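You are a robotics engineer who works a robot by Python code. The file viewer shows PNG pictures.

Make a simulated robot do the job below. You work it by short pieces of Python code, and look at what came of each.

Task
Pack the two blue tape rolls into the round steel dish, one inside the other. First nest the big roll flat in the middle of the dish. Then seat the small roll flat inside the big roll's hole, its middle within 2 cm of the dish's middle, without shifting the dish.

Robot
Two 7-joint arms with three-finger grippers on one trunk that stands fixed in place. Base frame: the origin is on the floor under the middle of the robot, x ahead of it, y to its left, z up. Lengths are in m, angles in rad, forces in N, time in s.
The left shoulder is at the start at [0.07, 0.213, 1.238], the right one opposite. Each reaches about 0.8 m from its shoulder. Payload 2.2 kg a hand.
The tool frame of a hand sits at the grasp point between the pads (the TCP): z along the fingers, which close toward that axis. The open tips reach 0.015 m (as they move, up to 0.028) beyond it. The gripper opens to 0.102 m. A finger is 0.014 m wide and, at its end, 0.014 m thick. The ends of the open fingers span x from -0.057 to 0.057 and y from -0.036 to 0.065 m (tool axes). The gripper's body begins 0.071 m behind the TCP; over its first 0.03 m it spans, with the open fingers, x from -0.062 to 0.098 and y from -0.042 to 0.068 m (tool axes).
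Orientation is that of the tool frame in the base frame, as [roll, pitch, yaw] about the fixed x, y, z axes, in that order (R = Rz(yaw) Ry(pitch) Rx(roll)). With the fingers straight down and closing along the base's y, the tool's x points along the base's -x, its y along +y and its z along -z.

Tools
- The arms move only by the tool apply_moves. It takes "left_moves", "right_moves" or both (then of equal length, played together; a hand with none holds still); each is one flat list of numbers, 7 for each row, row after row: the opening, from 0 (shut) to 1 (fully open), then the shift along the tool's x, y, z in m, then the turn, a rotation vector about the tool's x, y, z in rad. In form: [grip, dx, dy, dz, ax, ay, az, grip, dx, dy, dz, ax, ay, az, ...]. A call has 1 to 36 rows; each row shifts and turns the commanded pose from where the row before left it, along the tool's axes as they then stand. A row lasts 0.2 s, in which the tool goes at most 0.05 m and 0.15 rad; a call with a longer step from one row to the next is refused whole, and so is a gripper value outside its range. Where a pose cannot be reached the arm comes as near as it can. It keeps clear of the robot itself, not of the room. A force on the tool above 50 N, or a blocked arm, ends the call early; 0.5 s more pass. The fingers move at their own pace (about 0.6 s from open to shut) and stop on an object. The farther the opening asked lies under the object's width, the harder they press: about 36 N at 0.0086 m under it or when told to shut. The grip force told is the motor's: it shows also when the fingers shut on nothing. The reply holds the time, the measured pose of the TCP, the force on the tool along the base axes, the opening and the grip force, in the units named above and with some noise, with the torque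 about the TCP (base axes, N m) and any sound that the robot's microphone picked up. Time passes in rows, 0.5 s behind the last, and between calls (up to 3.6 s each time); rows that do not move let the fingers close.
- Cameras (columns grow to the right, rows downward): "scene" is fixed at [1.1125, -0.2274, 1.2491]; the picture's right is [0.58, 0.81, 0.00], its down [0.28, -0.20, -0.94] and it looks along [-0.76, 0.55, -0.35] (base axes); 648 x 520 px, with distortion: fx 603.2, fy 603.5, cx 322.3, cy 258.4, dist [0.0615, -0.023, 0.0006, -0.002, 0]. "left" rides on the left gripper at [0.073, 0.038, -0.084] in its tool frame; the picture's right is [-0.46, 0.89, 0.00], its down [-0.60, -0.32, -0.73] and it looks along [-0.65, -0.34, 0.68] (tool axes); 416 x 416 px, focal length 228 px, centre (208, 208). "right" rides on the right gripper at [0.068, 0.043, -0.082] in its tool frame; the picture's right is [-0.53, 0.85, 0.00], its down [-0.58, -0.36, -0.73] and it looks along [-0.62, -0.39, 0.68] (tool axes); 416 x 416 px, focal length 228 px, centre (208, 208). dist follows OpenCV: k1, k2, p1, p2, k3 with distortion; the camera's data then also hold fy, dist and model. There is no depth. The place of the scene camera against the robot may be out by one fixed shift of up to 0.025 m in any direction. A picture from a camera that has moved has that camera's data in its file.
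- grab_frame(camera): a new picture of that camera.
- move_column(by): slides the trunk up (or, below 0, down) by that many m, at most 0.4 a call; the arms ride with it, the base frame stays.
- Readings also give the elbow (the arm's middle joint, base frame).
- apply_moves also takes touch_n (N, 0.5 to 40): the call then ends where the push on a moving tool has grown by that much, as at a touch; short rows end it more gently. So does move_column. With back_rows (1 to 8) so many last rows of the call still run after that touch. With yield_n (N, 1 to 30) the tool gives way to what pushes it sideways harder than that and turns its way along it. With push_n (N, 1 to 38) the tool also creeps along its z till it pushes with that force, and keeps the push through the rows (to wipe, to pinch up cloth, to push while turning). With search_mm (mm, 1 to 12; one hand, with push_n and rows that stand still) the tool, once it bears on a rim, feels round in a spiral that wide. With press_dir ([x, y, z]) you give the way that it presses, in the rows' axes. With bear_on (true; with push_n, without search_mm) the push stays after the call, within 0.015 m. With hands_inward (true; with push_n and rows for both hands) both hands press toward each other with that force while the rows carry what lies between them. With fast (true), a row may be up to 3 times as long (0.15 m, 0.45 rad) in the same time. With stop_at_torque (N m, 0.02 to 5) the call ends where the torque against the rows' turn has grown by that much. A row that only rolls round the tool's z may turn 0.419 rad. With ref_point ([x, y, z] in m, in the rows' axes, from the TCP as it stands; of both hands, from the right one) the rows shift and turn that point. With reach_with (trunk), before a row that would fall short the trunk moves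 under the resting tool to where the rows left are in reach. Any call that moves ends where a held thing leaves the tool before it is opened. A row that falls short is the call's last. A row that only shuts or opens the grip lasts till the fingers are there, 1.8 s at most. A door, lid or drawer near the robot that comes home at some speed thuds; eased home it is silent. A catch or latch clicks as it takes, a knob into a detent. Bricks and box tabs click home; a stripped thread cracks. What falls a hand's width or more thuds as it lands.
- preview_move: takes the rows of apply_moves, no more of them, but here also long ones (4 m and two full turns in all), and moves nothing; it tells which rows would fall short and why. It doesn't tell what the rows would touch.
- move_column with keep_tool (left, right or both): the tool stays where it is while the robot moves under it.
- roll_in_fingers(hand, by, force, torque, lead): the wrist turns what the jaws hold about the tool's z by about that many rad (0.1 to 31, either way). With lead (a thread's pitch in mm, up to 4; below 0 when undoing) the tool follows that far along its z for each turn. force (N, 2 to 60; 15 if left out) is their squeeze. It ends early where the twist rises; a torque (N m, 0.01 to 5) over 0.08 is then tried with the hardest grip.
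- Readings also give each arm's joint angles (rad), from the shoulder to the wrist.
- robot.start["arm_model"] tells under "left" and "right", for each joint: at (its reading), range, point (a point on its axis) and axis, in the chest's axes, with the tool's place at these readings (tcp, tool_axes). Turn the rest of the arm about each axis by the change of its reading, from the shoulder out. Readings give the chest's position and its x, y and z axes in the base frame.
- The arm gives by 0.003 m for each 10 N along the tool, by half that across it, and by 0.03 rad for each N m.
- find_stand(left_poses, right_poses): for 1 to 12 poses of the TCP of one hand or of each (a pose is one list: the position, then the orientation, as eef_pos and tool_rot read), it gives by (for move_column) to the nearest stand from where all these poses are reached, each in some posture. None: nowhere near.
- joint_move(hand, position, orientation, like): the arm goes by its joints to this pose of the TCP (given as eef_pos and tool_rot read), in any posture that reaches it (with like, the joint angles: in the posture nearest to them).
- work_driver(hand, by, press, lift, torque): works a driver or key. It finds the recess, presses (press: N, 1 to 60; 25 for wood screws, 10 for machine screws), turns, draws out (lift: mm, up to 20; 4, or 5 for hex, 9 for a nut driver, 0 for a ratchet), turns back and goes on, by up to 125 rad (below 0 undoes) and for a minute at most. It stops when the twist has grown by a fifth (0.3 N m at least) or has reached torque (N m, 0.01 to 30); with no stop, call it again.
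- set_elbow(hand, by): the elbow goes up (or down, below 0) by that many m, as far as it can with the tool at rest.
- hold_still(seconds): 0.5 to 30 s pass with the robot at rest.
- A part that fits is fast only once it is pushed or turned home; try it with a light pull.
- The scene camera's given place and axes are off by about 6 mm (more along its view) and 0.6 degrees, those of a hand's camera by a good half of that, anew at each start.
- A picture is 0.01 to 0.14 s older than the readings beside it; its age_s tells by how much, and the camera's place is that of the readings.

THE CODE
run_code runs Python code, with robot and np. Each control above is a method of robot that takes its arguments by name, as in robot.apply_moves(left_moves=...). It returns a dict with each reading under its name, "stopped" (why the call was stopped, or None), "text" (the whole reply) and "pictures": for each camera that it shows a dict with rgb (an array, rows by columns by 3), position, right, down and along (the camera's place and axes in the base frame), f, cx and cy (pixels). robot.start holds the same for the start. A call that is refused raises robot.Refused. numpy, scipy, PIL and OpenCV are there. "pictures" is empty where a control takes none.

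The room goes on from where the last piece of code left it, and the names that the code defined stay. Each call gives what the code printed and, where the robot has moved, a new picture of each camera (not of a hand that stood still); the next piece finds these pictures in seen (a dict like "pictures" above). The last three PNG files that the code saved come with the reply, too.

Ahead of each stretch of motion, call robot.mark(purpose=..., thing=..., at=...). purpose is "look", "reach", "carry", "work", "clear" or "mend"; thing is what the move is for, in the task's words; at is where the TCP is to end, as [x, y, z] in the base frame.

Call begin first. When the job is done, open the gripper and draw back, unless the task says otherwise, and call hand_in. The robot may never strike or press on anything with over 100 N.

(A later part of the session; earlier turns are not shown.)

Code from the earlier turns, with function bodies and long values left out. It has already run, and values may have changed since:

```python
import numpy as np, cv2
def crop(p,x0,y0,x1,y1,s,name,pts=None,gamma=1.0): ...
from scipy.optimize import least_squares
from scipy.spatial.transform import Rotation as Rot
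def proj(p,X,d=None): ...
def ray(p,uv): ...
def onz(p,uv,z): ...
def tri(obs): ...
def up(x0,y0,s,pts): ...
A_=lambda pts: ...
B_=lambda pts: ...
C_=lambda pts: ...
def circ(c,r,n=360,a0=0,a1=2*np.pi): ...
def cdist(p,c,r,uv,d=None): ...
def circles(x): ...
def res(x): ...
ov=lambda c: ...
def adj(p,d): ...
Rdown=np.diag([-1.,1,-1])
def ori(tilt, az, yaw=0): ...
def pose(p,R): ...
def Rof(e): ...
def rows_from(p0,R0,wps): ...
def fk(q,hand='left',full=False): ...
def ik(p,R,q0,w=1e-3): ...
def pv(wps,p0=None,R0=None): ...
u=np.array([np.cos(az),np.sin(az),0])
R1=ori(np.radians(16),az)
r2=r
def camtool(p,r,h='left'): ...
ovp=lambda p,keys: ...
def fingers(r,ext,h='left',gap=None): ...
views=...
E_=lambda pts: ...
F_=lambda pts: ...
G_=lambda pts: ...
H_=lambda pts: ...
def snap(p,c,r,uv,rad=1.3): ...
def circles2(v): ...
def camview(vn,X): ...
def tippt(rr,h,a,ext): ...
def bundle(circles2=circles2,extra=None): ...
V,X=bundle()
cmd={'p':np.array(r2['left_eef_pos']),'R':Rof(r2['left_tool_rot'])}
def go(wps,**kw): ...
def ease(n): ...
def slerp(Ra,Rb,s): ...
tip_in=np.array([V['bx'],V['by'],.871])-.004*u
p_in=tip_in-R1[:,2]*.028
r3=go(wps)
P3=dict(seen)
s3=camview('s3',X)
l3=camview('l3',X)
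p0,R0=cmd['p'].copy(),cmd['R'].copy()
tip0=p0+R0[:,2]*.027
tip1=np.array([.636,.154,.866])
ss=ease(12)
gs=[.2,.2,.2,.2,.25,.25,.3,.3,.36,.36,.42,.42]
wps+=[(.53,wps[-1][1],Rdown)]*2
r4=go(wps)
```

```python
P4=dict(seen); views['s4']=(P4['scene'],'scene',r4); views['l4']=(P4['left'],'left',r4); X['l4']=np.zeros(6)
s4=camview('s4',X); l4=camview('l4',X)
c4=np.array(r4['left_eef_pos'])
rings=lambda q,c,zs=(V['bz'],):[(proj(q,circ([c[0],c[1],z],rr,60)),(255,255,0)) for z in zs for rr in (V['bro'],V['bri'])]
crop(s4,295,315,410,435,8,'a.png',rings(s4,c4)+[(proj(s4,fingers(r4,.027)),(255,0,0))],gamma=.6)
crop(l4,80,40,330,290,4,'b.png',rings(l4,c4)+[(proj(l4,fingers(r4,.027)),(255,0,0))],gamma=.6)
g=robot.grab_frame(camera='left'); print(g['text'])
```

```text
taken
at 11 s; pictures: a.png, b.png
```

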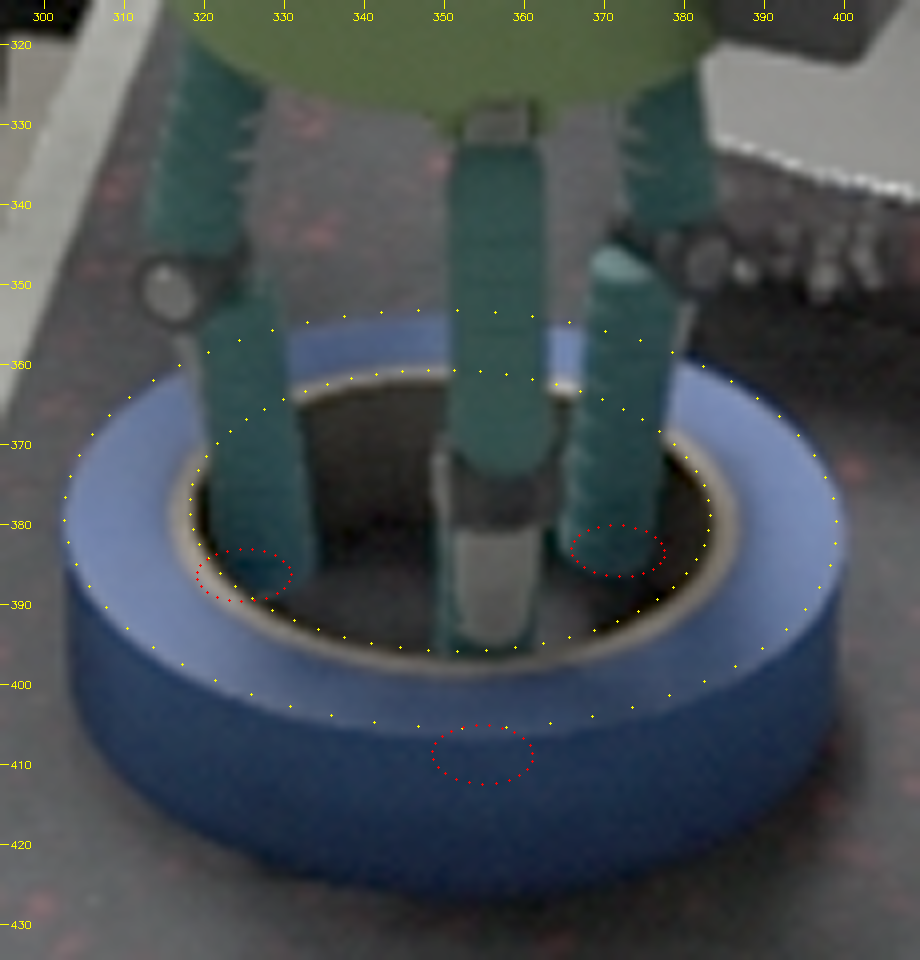

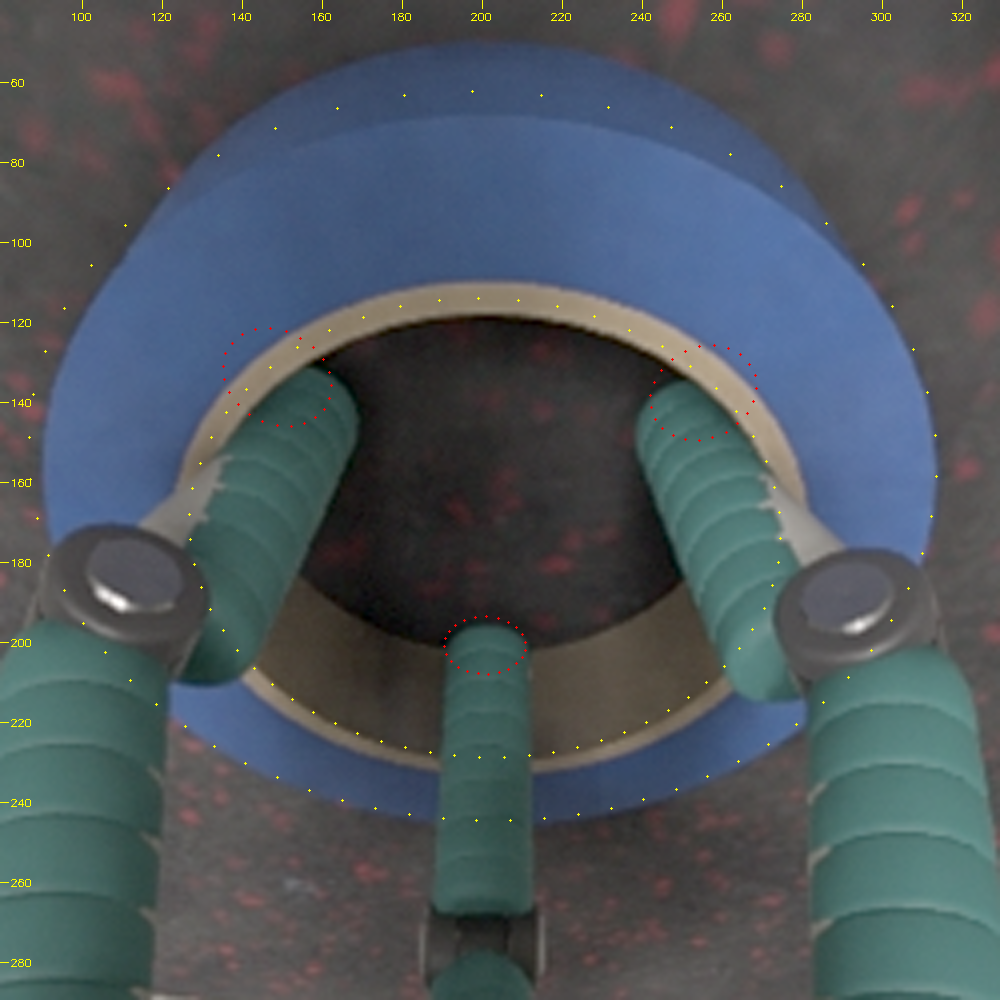

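```python
def toolcam(q,rr,h='left'):
    R=Rof(rr[h+'_tool_rot']); q=dict(q); q['position']=R.T@(q['position']-rr[h+'_eef_pos'])
    for kk in('right','down','along'): q[kk]=R.T@q[kk]
    return q
def cyl_res(q,a,rc,tilt,rad,uv):
    a=np.radians(a); e=np.array([np.cos(a),np.sin(a),0]); c=e*rc+[0,0,.007]; d=np.array([0,0,np.cos(tilt)])-e*np.sin(tilt)
    v=ray(q,uv); n=np.cross(v,d); n/=np.linalg.norm(n,axis=1)[:,None]
    return np.abs(n@(c-q['position']))-rad
I_=lambda pts: up(80,40,4,pts); J_=lambda pts: up(90,50,4,pts)
sets={'l4':(r4,{330:I_([[352,450],[320,520],[290,580],[258,650],[250,430],[280,392]]),90:I_([[640,455],[665,525],[695,600],[722,665],[745,445],[725,418]])}),
      'l3':(r3,{330:J_([[399,430],[390,510],[380,590],[368,650],[291,425],[283,460]]),90:J_([[511,430],[519,510],[527,590],[533,645],[612,405],[624,460]])}),
      'l2':(r2,{330:E_([[228,548],[200,598],[135,700],[75,797],[95,487],[60,530],[20,580]]),90:E_([[1000,590],[1030,650],[1085,745],[1130,825],[1130,522],[1160,560],[1185,595]])})}
for k,(rr,dd) in sets.items():
    q=toolcam(camview(k,X),rr)
    ff=least_squares(lambda x:np.concatenate([cyl_res(q,a,x[0],x[1],x[2],uv) for a,uv in dd.items()])*1000,[rr['left_finger_gap']/2+.007,0,.007],x_scale=[.001,.02,.001])
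    print(k,'gap',rr['left_finger_gap'],'nominal rc',rr['left_finger_gap']/2+.007,'fit rc at z=.007',ff.x[0].round(4),'tilt deg',np.degrees(ff.x[1]).round(1),'rad',ff.x[2].round(4),np.abs(ff.fun).max().round(2))
def shanks(rr,gap=None):
    g=rr['left_finger_gap']; out=[]
    for z in np.linspace(-.018,.026,5): out.append(fingers(rr,z))
    return np.vstack(out)
crop(l4,100,100,310,270,5,'b.png',[(proj(l4,shanks(r4)),(255,0,0))],gamma=.6)
crop(l3,100,100,310,270,5,'a.png',[(proj(l3,shanks(r3)),(255,0,0))],gamma=.6)
```

```text
l4 gap 0.0512 nominal rc 0.032600000000000004 fit rc at z=.007 0.0294 tilt deg 7.4 rad 0.0059 1.22
l3 gap 0.018 nominal rc 0.016 fit rc at z=.007 0.017 tilt deg 1.7 rad 0.0069 0.33
l2 gap 0.1001 nominal rc 0.05705 fit rc at z=.007 0.057 tilt deg 0.9 rad 0.0068 0.53
at 11 s; pictures: b.png, a.png
```

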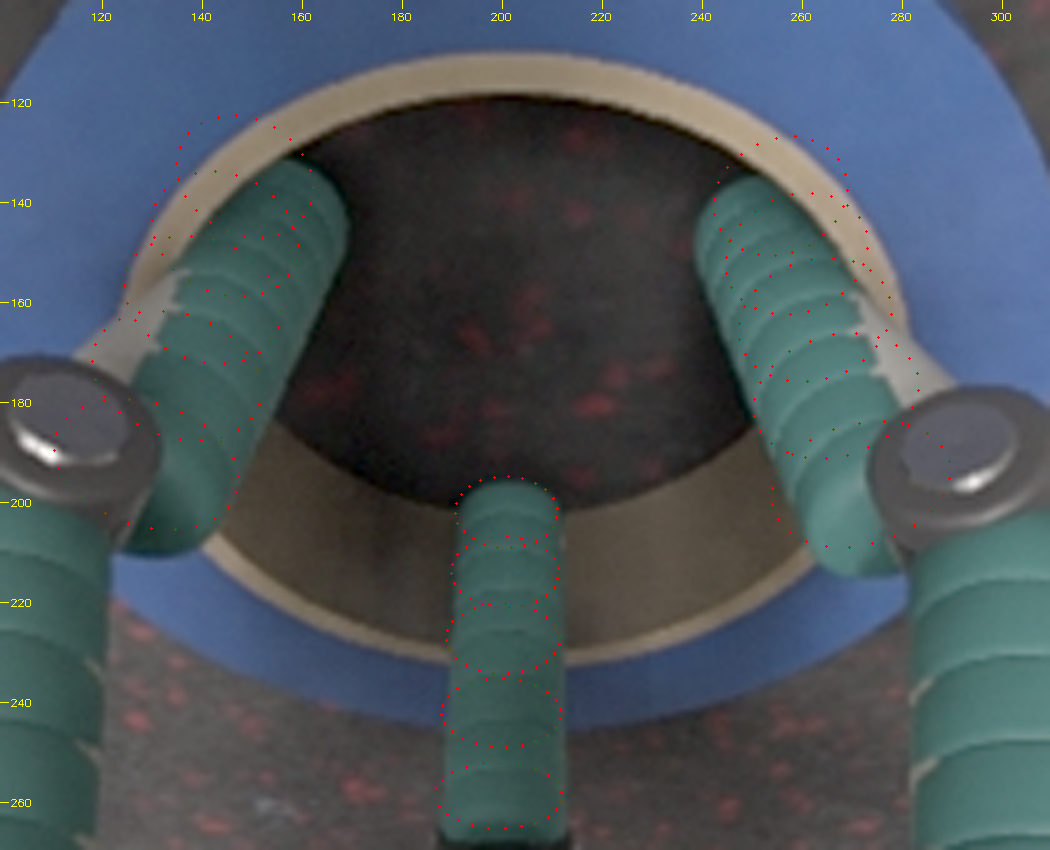

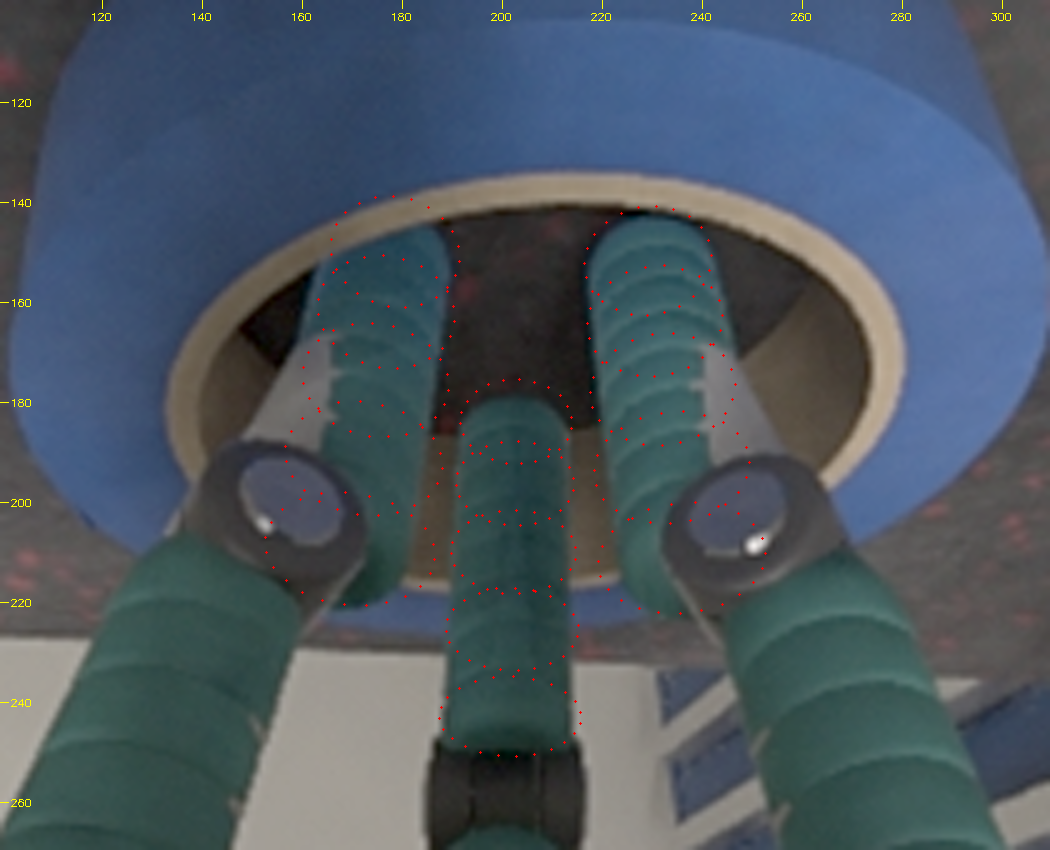

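```python
r5=go([(.59,cmd['p'].copy(),Rdown)]*2)
l5=robot.grab_frame(camera='left')['pictures']['left']; s5=robot.grab_frame(camera='scene')['pictures']['scene']
crop(l5,80,40,330,290,4,'b.png',gamma=.6); crop(s5,295,315,410,435,8,'a.png',gamma=.6)
```

```text
time: 12.9
left_eef_pos: [0.6367, 0.1545, 0.8915]
left_tool_rot: [3.141, 0.001, -3.139]
left_force: [-0.3, 0.0, -1.4]
left_mean force: [-0.04, 0.04, -0.83]
left_moment: [0.0, -0.01, -0.01]
left_finger_gap: 0.0578
left_gripper_force: 0.0
left_joint angles: [1.396, 0.148, -1.005, 0.621, 1.025, -1.728, 0.382]
left_elbow: [0.3685, 0.235, 1.0768]
left joints allow a turn about the tool's z of: [3.316, -2.618]
chest position: [0.0005, -0.0006, 1.1134]
stopped: None  aim [0.636 0.154 0.893]
at 13 s; pictures: scene, left, b.png, a.png
```

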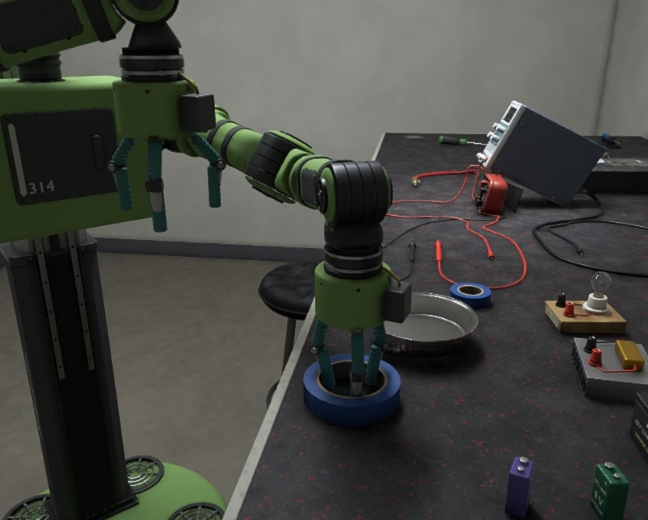

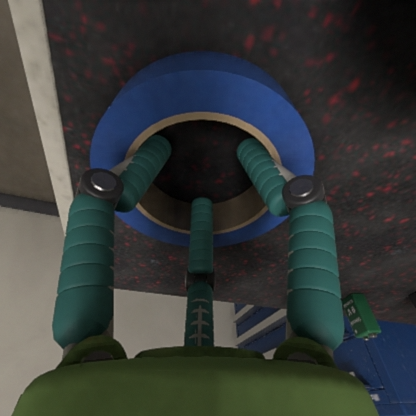

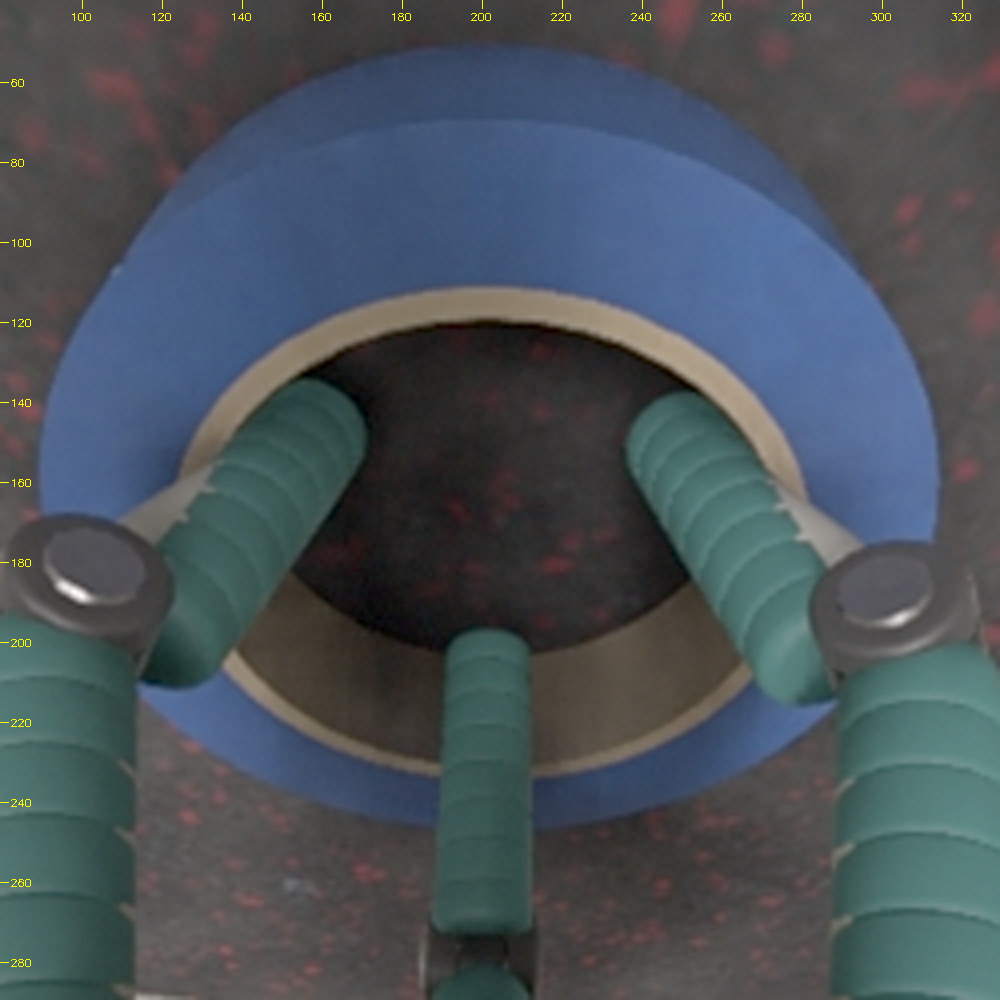

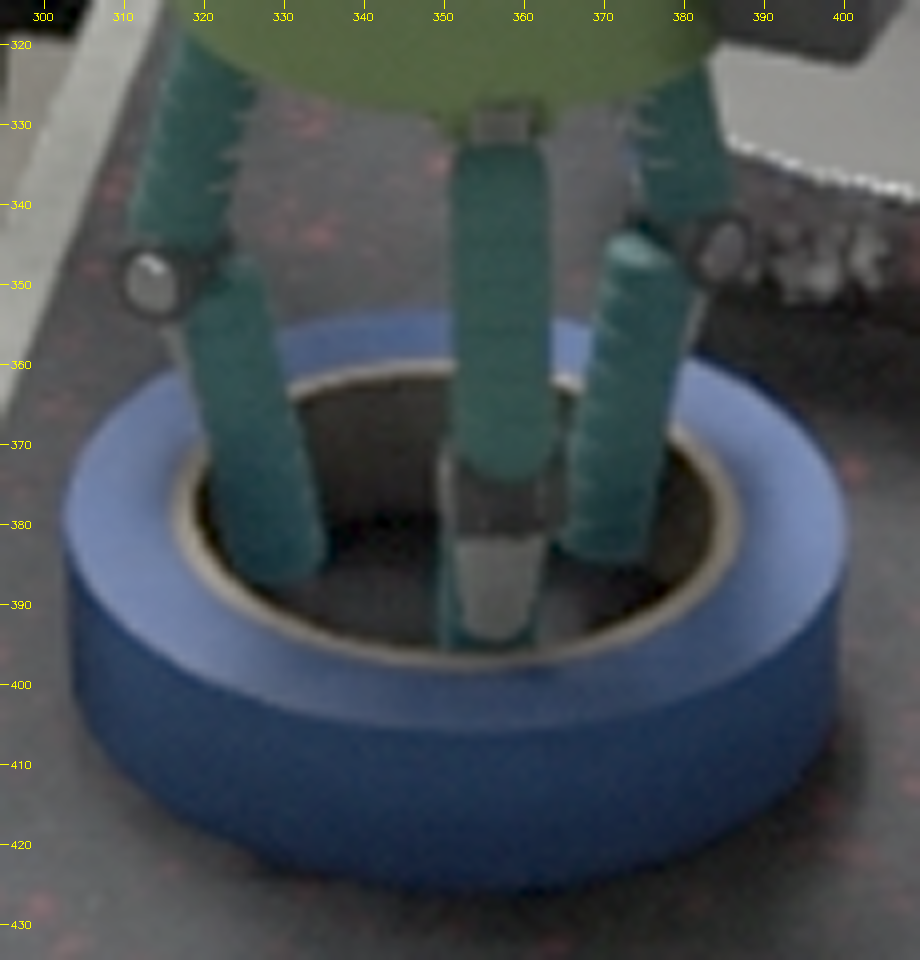

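```python
p0=cmd['p'].copy()
robot.mark(purpose="carry",thing="big blue tape roll",at=[.588,.313,.945])
r6=go([(.59,p0+[0,0,.015*s],Rdown) for s in ease(4)])
l6=robot.grab_frame(camera='left')['pictures']['left']; s6=robot.grab_frame(camera='scene')['pictures']['scene']
crop(l6,80,40,330,290,4,'b.png',gamma=.6); crop(s6,295,315,410,435,8,'a.png',gamma=.6)
```

```text
time: 14.0
left_eef_pos: [0.6368, 0.1549, 0.9079]
left_tool_rot: [3.141, 0.001, -3.139]
left_force: [0.6, 0.4, -0.6]
left_moment: [0.04, -0.03, -0.01]
left_finger_gap: 0.0578
left_gripper_force: 0.0
left_joint angles: [1.417, 0.154, -0.997, 0.634, 1.028, -1.758, 0.387]
left_elbow: [0.3714, 0.2337, 1.0832]
left joints allow a turn about the tool's z of: [3.316, -2.618]
chest position: [0.0004, -0.0005, 1.1134]
stopped: None  aim [0.636 0.154 0.908]
at 14 s; pictures: scene, left, b.png, a.png
```

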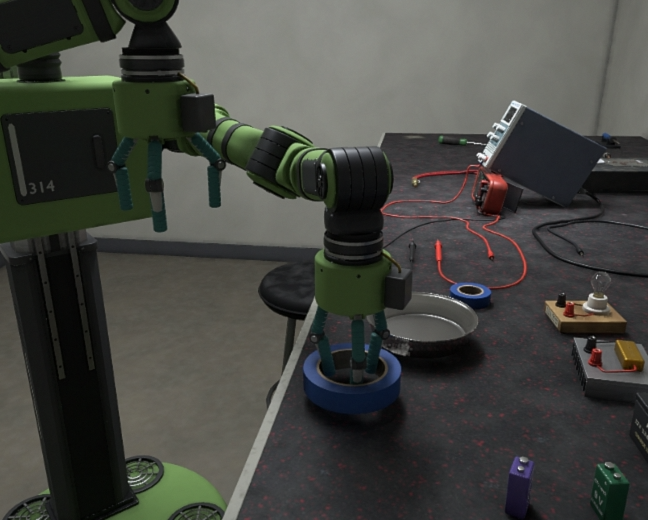

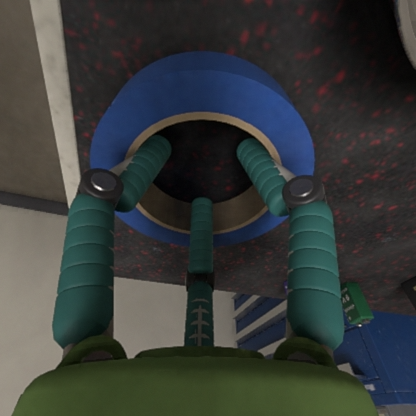

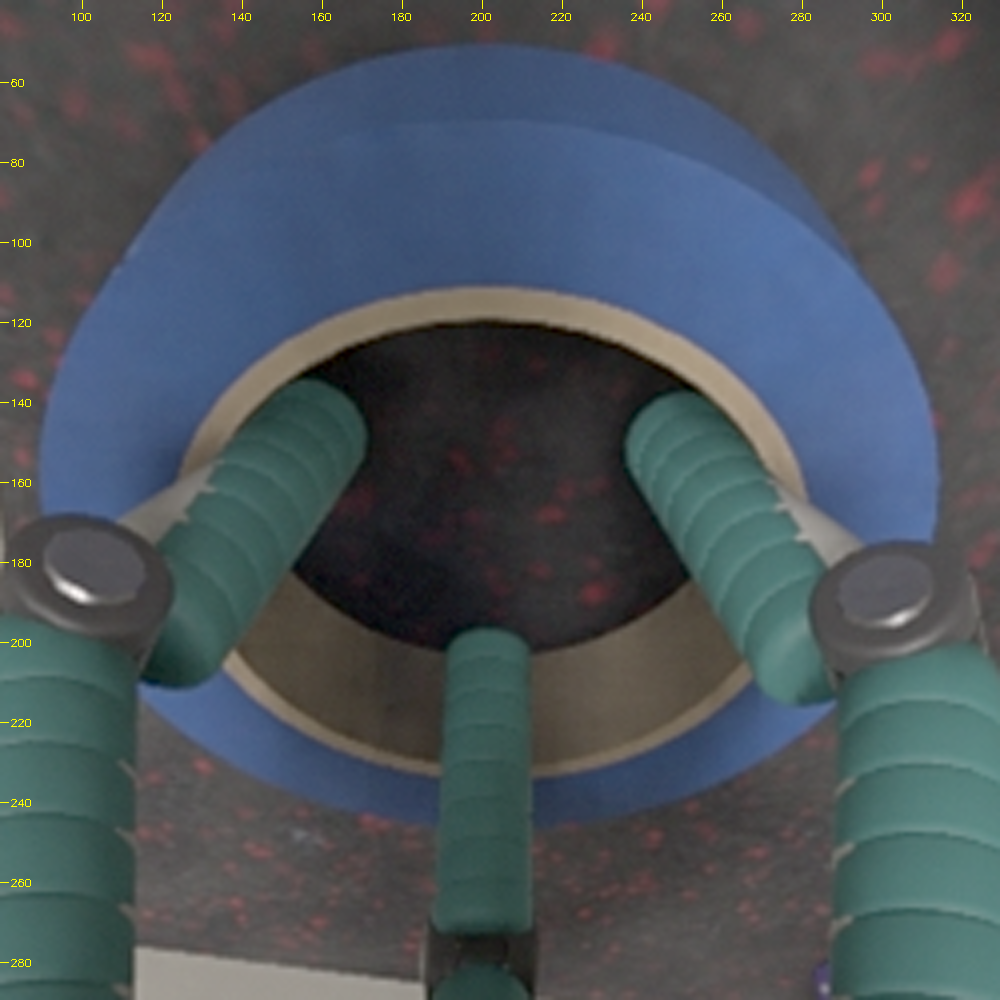

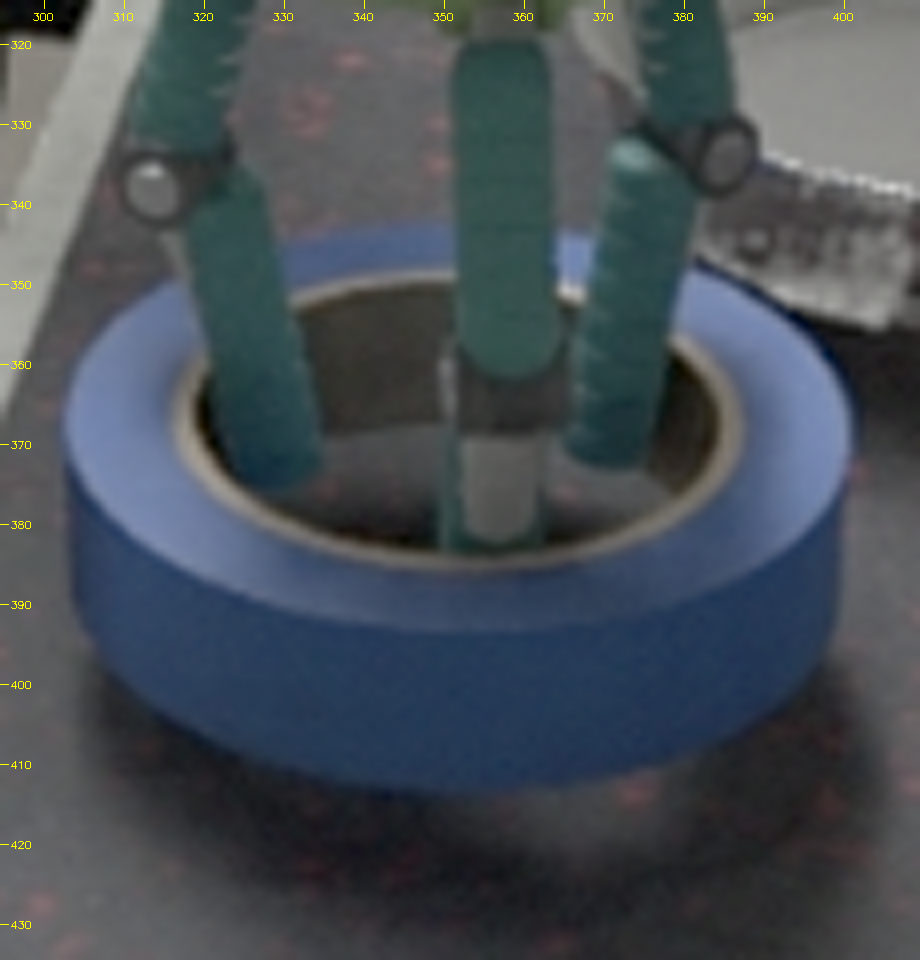

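```python
def bez(pts,ss):
    pts=np.array(pts,float); t=np.linspace(0,1,400)[:,None]; Q=[np.tile(p,(400,1)) for p in pts]
    while len(Q)>1: Q=[a*(1-t)+b*t for a,b in zip(Q[:-1],Q[1:])]
    Q=Q[0]; s=np.r_[0,np.cumsum(np.linalg.norm(np.diff(Q,axis=0),axis=1))]; s/=s[-1]
    return np.stack([np.interp(ss,s,Q[:,k]) for k in range(3)],1)
p0=cmd['p'].copy(); pD=np.array([V['dx']-.0005,V['dy']-.0005,.939])
path=bez([p0,p0+[0,0,.06],[.625,.19,.962],[pD[0],pD[1]-.02,.965],pD],ease(14))
for p in path: print(p.round(3),'edge gap',round(np.hypot(p[0]-V['dx'],p[1]-V['dy'])-.1315,3),'bottom over rim',round(p[2]-.031-V['dz'],3))
robot.mark(purpose="carry",thing="big blue tape roll",at=[float(a) for a in pD])
assert all(np.hypot(p[0]-V['dx'],p[1]-V['dy'])-.1315>.012 or p[2]-.031-V['dz']>.007 for p in path)
r7=go([(.59,p,Rdown) for p in path])
```

```text
[0.636 0.154 0.911] edge gap 0.035 bottom over rim -0.02
[0.636 0.155 0.919] edge gap 0.034 bottom over rim -0.012
[0.635 0.157 0.931] edge gap 0.032 bottom over rim 0.0
[0.632 0.166 0.945] edge gap 0.023 bottom over rim 0.013
[0.627 0.181 0.954] edge gap 0.007 bottom over rim 0.023
[0.621 0.2   0.958] edge gap -0.014 bottom over rim 0.027
[0.614 0.22  0.96 ] edge gap -0.035 bottom over rim 0.028
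[0.607 0.241 0.959] edge gap -0.056 bottom over rim 0.028
[0.601 0.26  0.958] edge gap -0.077 bottom over rim 0.026
[0.596 0.278 0.955] edge gap -0.095 bottom over rim 0.023
[0.591 0.293 0.951] edge gap -0.111 bottom over rim 0.019
[0.589 0.304 0.946] edge gap -0.122 bottom over rim 0.015
[0.588 0.311 0.941] edge gap -0.129 bottom over rim 0.01
[0.588 0.313 0.939] edge gap -0.131 bottom over rim 0.008
time: 17.2
left_eef_pos: [0.5882, 0.3129, 0.939]
left_tool_rot: [3.141, 0.001, -3.139]
left_force: [-0.7, -0.5, -1.4]
left_moment: [0.04, -0.01, -0.02]
left_finger_gap: 0.0578
left_gripper_force: 0.1
left_joint angles: [1.391, 0.642, -1.025, 1.07, 1.22, -1.876, 0.335]
left_elbow: [0.3265, 0.3744, 1.0772]
left joints allow a turn about the tool's z of: [3.316, -2.618]
chest position: [-0.0007, -0.0006, 1.1098]
stopped: None  aim [0.5876 0.3129 0.939 ]
at 17 s; pictures: scene, left
```

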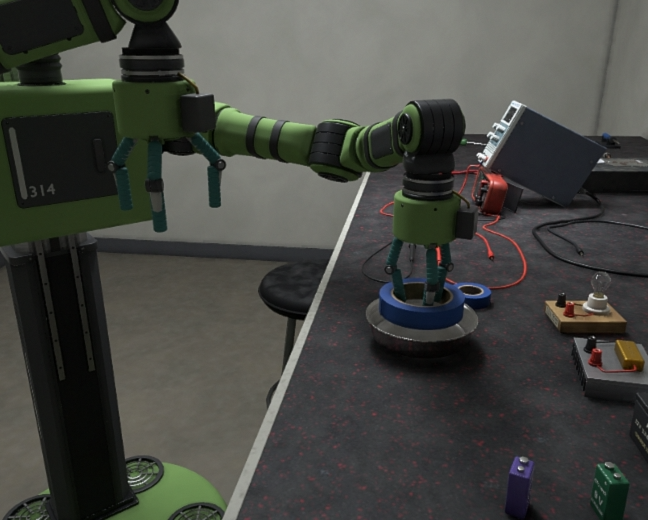

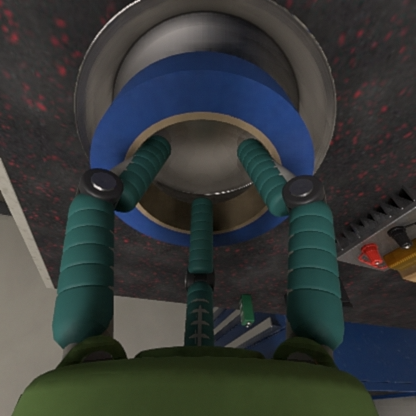

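```python
P7=dict(seen); views['s7']=(P7['scene'],'scene',r7); views['l7']=(P7['left'],'left',r7); X['l7']=np.zeros(6)
s7=camview('s7',X); l7=camview('l7',X)
c7=np.array(r7['left_eef_pos'])
crop(s7,355,260,500,370,7,'a.png',rings(s7,c7,(c7[2]-.006,))+ovp(s7,['dish_o']),gamma=.6)
crop(l7,60,0,350,270,4,'b.png',rings(l7,c7,(c7[2]-.006,))+ovp(l7,['dish_o','dish_f']),gamma=.6)
```

```text
at 17 s; pictures: a.png, b.png
```

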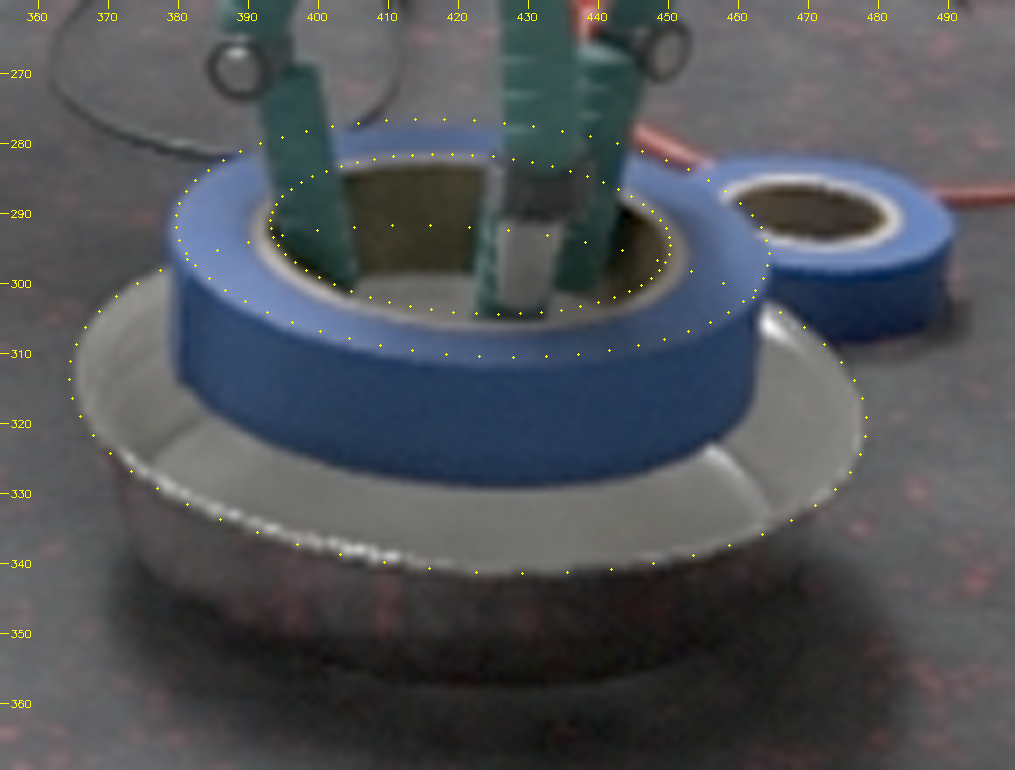

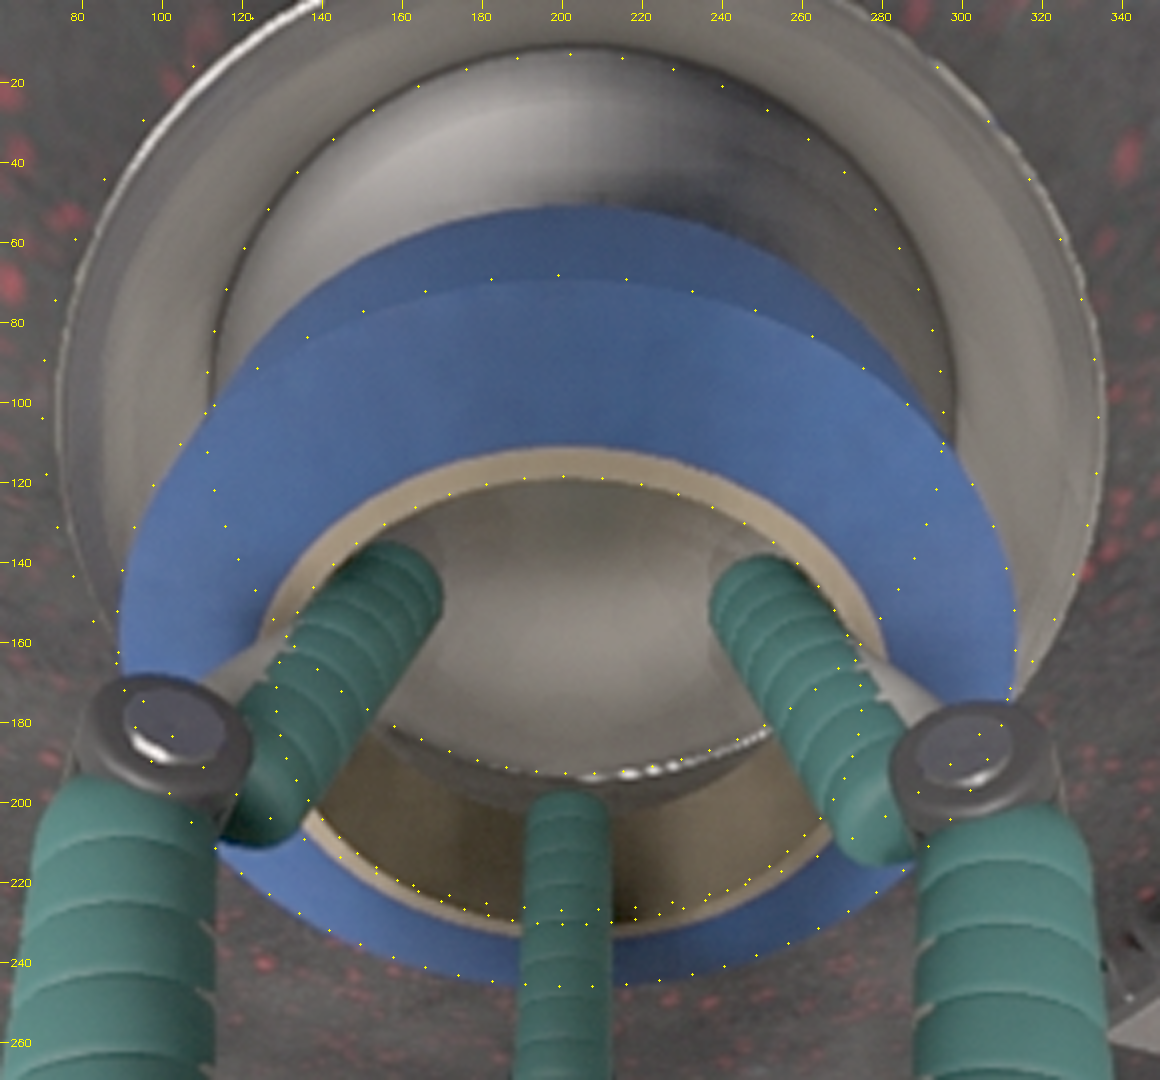

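```python
p0=cmd['p'].copy(); xy=p0[:2]+[.0005,.0015]
zs=[.934,.928,.922,.916,.911,.907]+list(np.arange(.905,.8895,-.002))
wps=[(.59,np.r_[p0[:2]+(xy-p0[:2])*min(1,(i+1)/3),z],Rdown) for i,z in enumerate(zs)]
robot.mark(purpose="carry",thing="big blue tape roll",at=[float(xy[0]),float(xy[1]),.897])
r8=go(wps,touch_n=2.0)
```

```text
time: 19.8
left_eef_pos: [0.5882, 0.3142, 0.9043]
left_tool_rot: [3.141, 0.003, -3.139]
left_force: [0.6, 0.1, 0.1]
left_moment: [-0.05, -0.03, -0.02]
left_finger_gap: 0.0578
left_gripper_force: 0.0
left_joint angles: [1.325, 0.648, -1.026, 1.073, 1.199, -1.812, 0.326]
left_elbow: [0.32, 0.3762, 1.0615]
left joints allow a turn about the tool's z of: [3.316, -2.793]
chest position: [-0.0009, -0.0007, 1.1097]
stopped in row 10 (left hand): the force on the tool changed by as much as was asked; the commanded pose now lies on the row's line, as far along as the tool got
stopped: stopped in row 10 (left hand): the force on the tool changed by as much as was asked; the commanded pose now lies on the row's line, as far along as the tool got  aim [0.5881 0.3144 0.891 ]
at 20 s; pictures: scene, left
```

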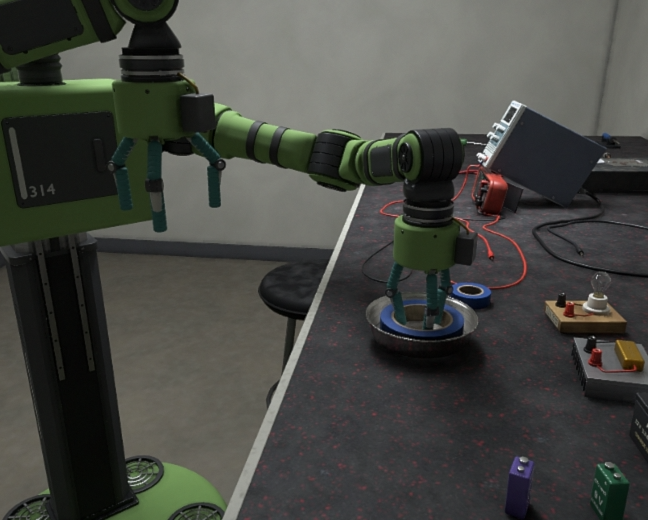

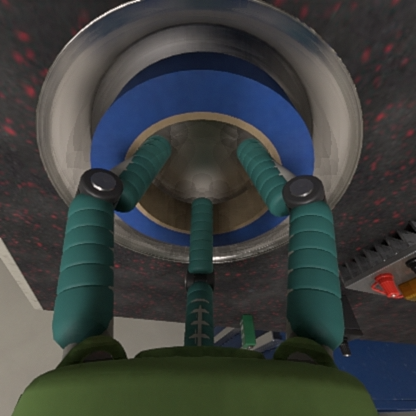

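```python
P8=dict(seen); views['s8']=(P8['scene'],'scene',r8); views['l8']=(P8['left'],'left',r8); X['l8']=np.zeros(6)
h=robot.hold_still(seconds=1.0); print('\n'.join(l for l in h['text'].split('\n') if l.startswith(('left_eef','left_force','left_mean','right_force','right_mean'))))
s8=camview('s8',X); l8=camview('l8',X); c8=np.array(h['left_eef_pos'])
crop(s8,355,270,500,380,7,'a.png',rings(s8,c8,(c8[2]-.006,))+ovp(s8,['dish_o']),gamma=.6)
crop(l8,30,0,370,280,4,'b.png',ovp(l8,['dish_o','dish_f']),gamma=.6)
```

```text
left_eef_pos: [0.5883, 0.3143, 0.9043]
left_force: [-0.5, -0.1, 0.0]
left_mean force: [-0.15, -0.09, 0.09]
right_force: [0.1, -0.7, -0.2]
right_mean force: [-0.2, -0.09, -0.3]
at 21 s; pictures: scene, a.png, b.png
```

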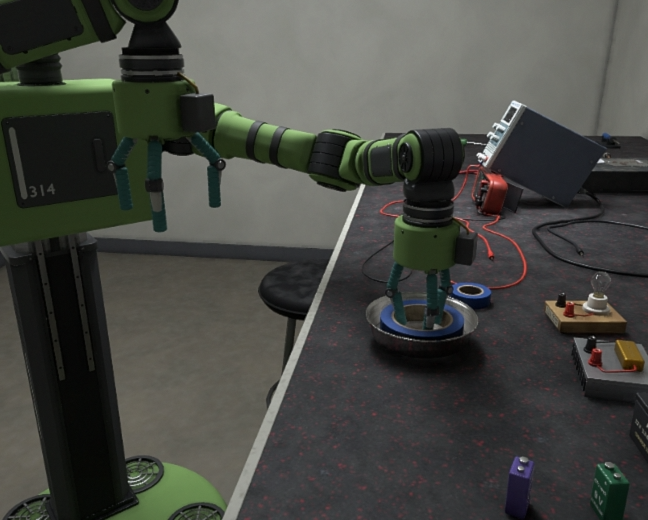

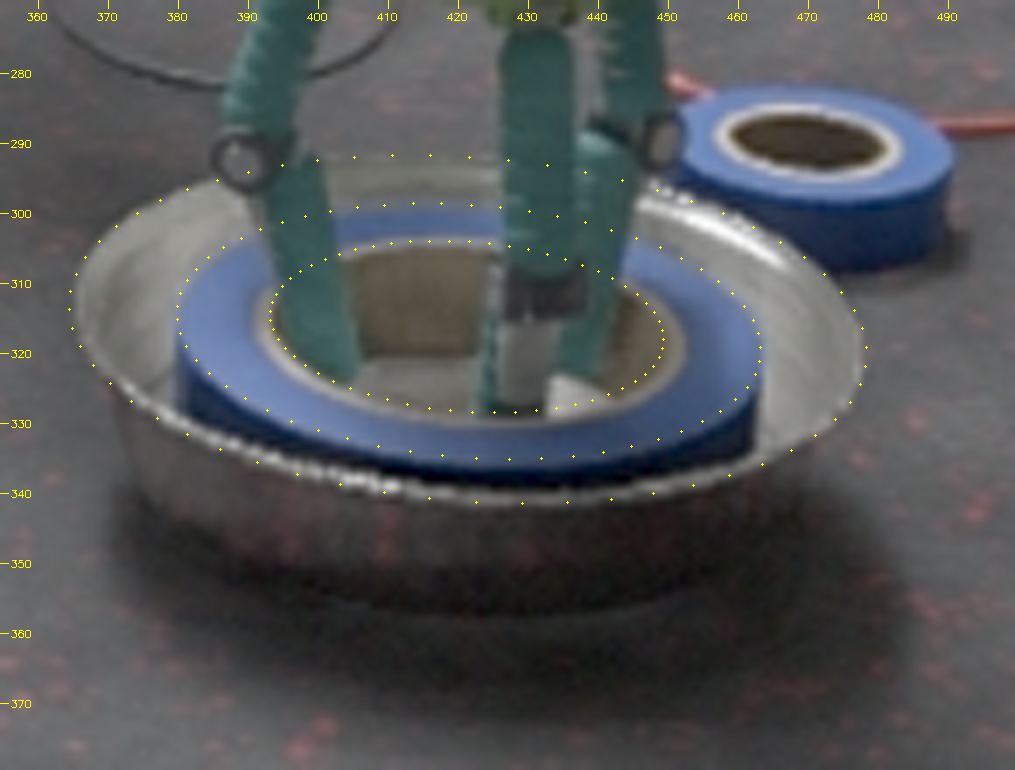

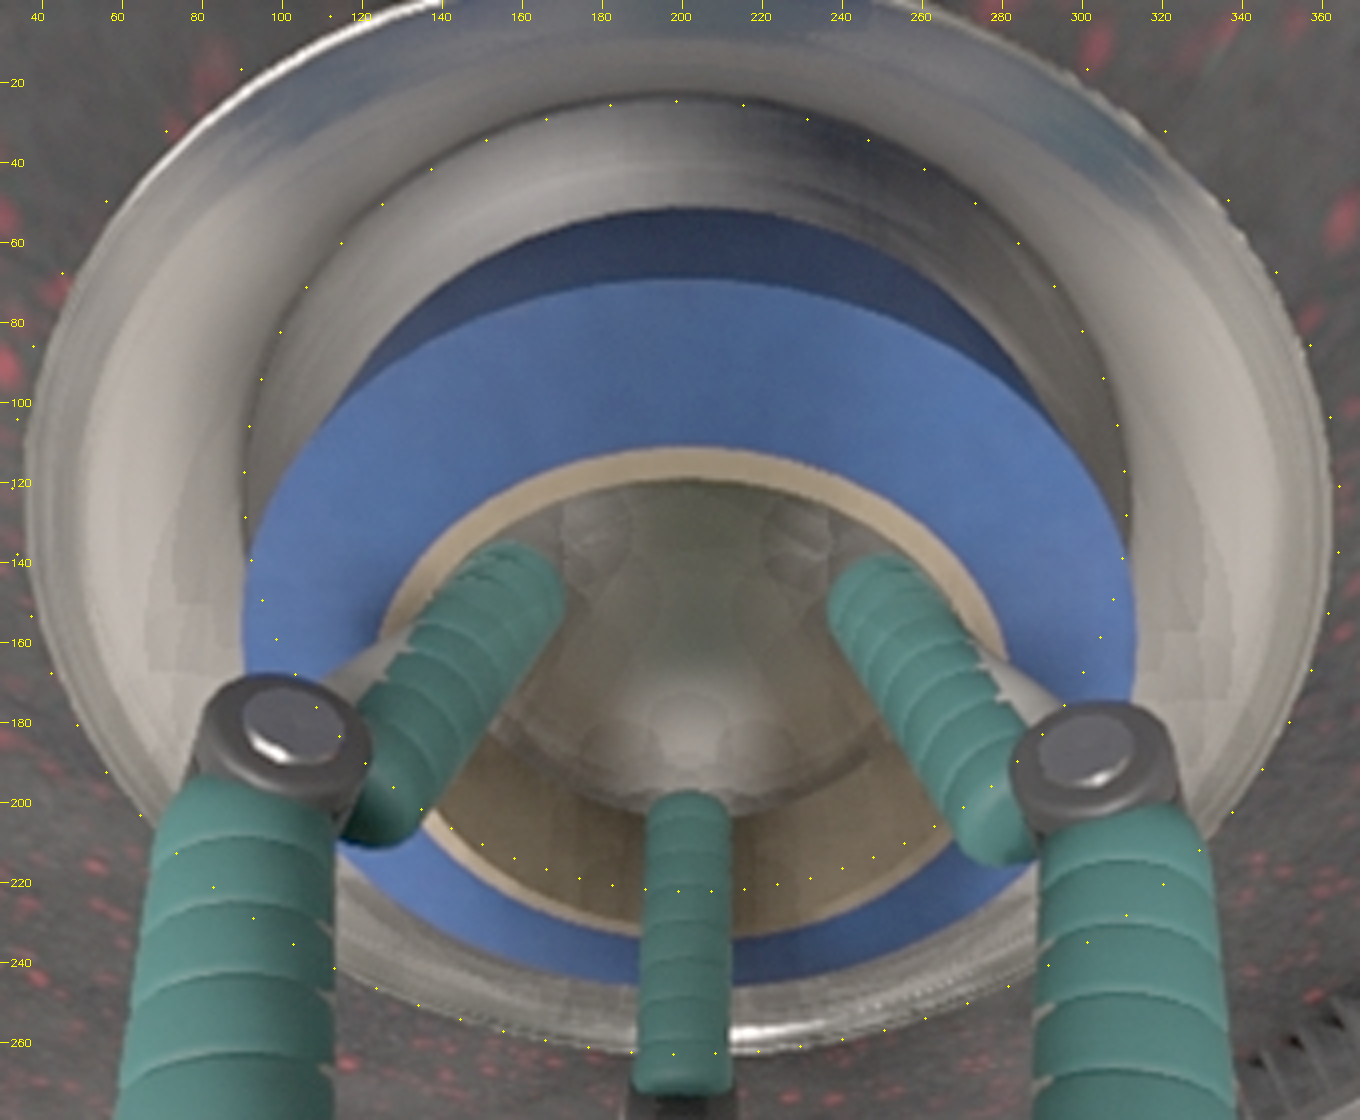

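```python
cmd['p']=np.array([.5881,.3144,.9043]); p0=cmd['p'].copy()
pS=np.array([V['sx'],V['sy']+.0005,.919])
path=bez([p0,p0+[0,0,.075],[.575,.36,.965],[pS[0],pS[1],.975],pS],ease(14))
for p in path: print(p.round(3),'from dish middle',round(np.hypot(p[0]-.5885,p[1]-.3145),3),'tips z',round(p[2]-.028,3))
robot.mark(purpose="clear",thing="big blue tape roll",at=[float(a) for a in p0])
r9a=go([(.3,p0,Rdown)])
if r9a['stopped'] is None and r9a['left_finger_gap']<.036:
    robot.mark(purpose="reach",thing="small blue tape roll",at=[float(a) for a in pS])
    r9=go([(.3 if i<2 else 0,p,Rdown) for i,p in enumerate(path)])
```

```text
[0.588 0.314 0.908] from dish middle 0.0 tips z 0.88
[0.588 0.315 0.917] from dish middle 0.001 tips z 0.889
[0.587 0.318 0.93 ] from dish middle 0.003 tips z 0.902
[0.585 0.326 0.946] from dish middle 0.012 tips z 0.918
[0.58  0.342 0.958] from dish middle 0.029 tips z 0.93
[0.573 0.363 0.963] from dish middle 0.051 tips z 0.935
[0.566 0.386 0.964] from dish middle 0.075 tips z 0.936
[0.559 0.409 0.963] from dish middle 0.099 tips z 0.935
[0.552 0.43  0.959] from dish middle 0.121 tips z 0.931
[0.545 0.449 0.952] from dish middle 0.141 tips z 0.924
[0.541 0.463 0.942] from dish middle 0.156 tips z 0.914
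[0.538 0.471 0.931] from dish middle 0.164 tips z 0.903
[0.537 0.473 0.922] from dish middle 0.167 tips z 0.894
[0.537 0.473 0.919] from dish middle 0.167 tips z 0.891
time: 21.5
left_eef_pos: [0.5877, 0.315, 0.9056]
left_tool_rot: [3.141, 0.003, -3.139]
left_force: [-0.1, 0.7, 0.0]
left_mean force: [-0.18, 0.12, 0.08]
left_moment: [-0.01, 0.0, 0.02]
left_finger_gap: 0.0289
left_gripper_force: 0.1
left_joint angles: [1.325, 0.651, -1.025, 1.079, 1.201, -1.813, 0.328]
left_elbow: [0.3206, 0.3773, 1.0617]
left joints allow a turn about the tool's z of: [3.316, -2.793]
chest position: [-0.0009, -0.0007, 1.1098]
stopped: None  aim [0.5881 0.3144 0.9043]
time: 24.7
left_eef_pos: [0.5372, 0.4742, 0.9211]
left_tool_rot: [3.141, 0.001, -3.139]
left_force: [-0.5, 0.5, -0.1]
left_moment: [-0.03, 0.0, 0.0]
left_finger_gap: 0.0
left_gripper_force: 36.1
left_joint angles: [1.354, 0.948, -1.044, 1.007, 1.269, -1.792, -0.005]
left_elbow: [0.2659, 0.4434, 1.08]
left joints allow a turn about the tool's z of: [2.967, -2.967]
chest position: [-0.0008, -0.0007, 1.1096]
stopped: None  aim [0.5374 0.4732 0.919 ]
at 25 s; pictures: scene, left
```

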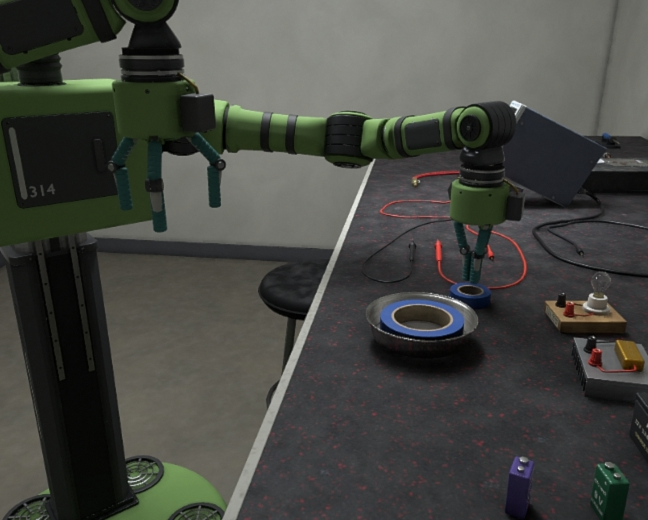

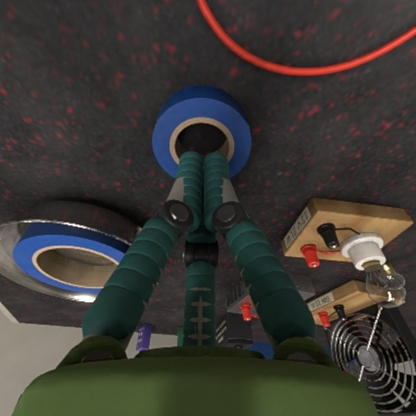

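```python
P9=dict(seen); views['s9']=(P9['scene'],'scene',r9); views['l9']=(P9['left'],'left',r9); X['l9']=np.zeros(6)
s9=camview('s9',X); l9=camview('l9',X); c9=np.array(r9['left_eef_pos'])
crop(s9,355,235,505,365,7,'a.png',ovp(s9,['dish_o','small_o','small_i'])+[(proj(s9,fingers(r9,.026)),(255,0,0))],gamma=.6)
crop(l9,140,75,265,235,7,'b.png',ovp(l9,['small_o','small_i','small_b'])+[(proj(l9,fingers(r9,.026)),(255,0,0))],gamma=.6)
```

```text
at 25 s; pictures: a.png, b.png
```

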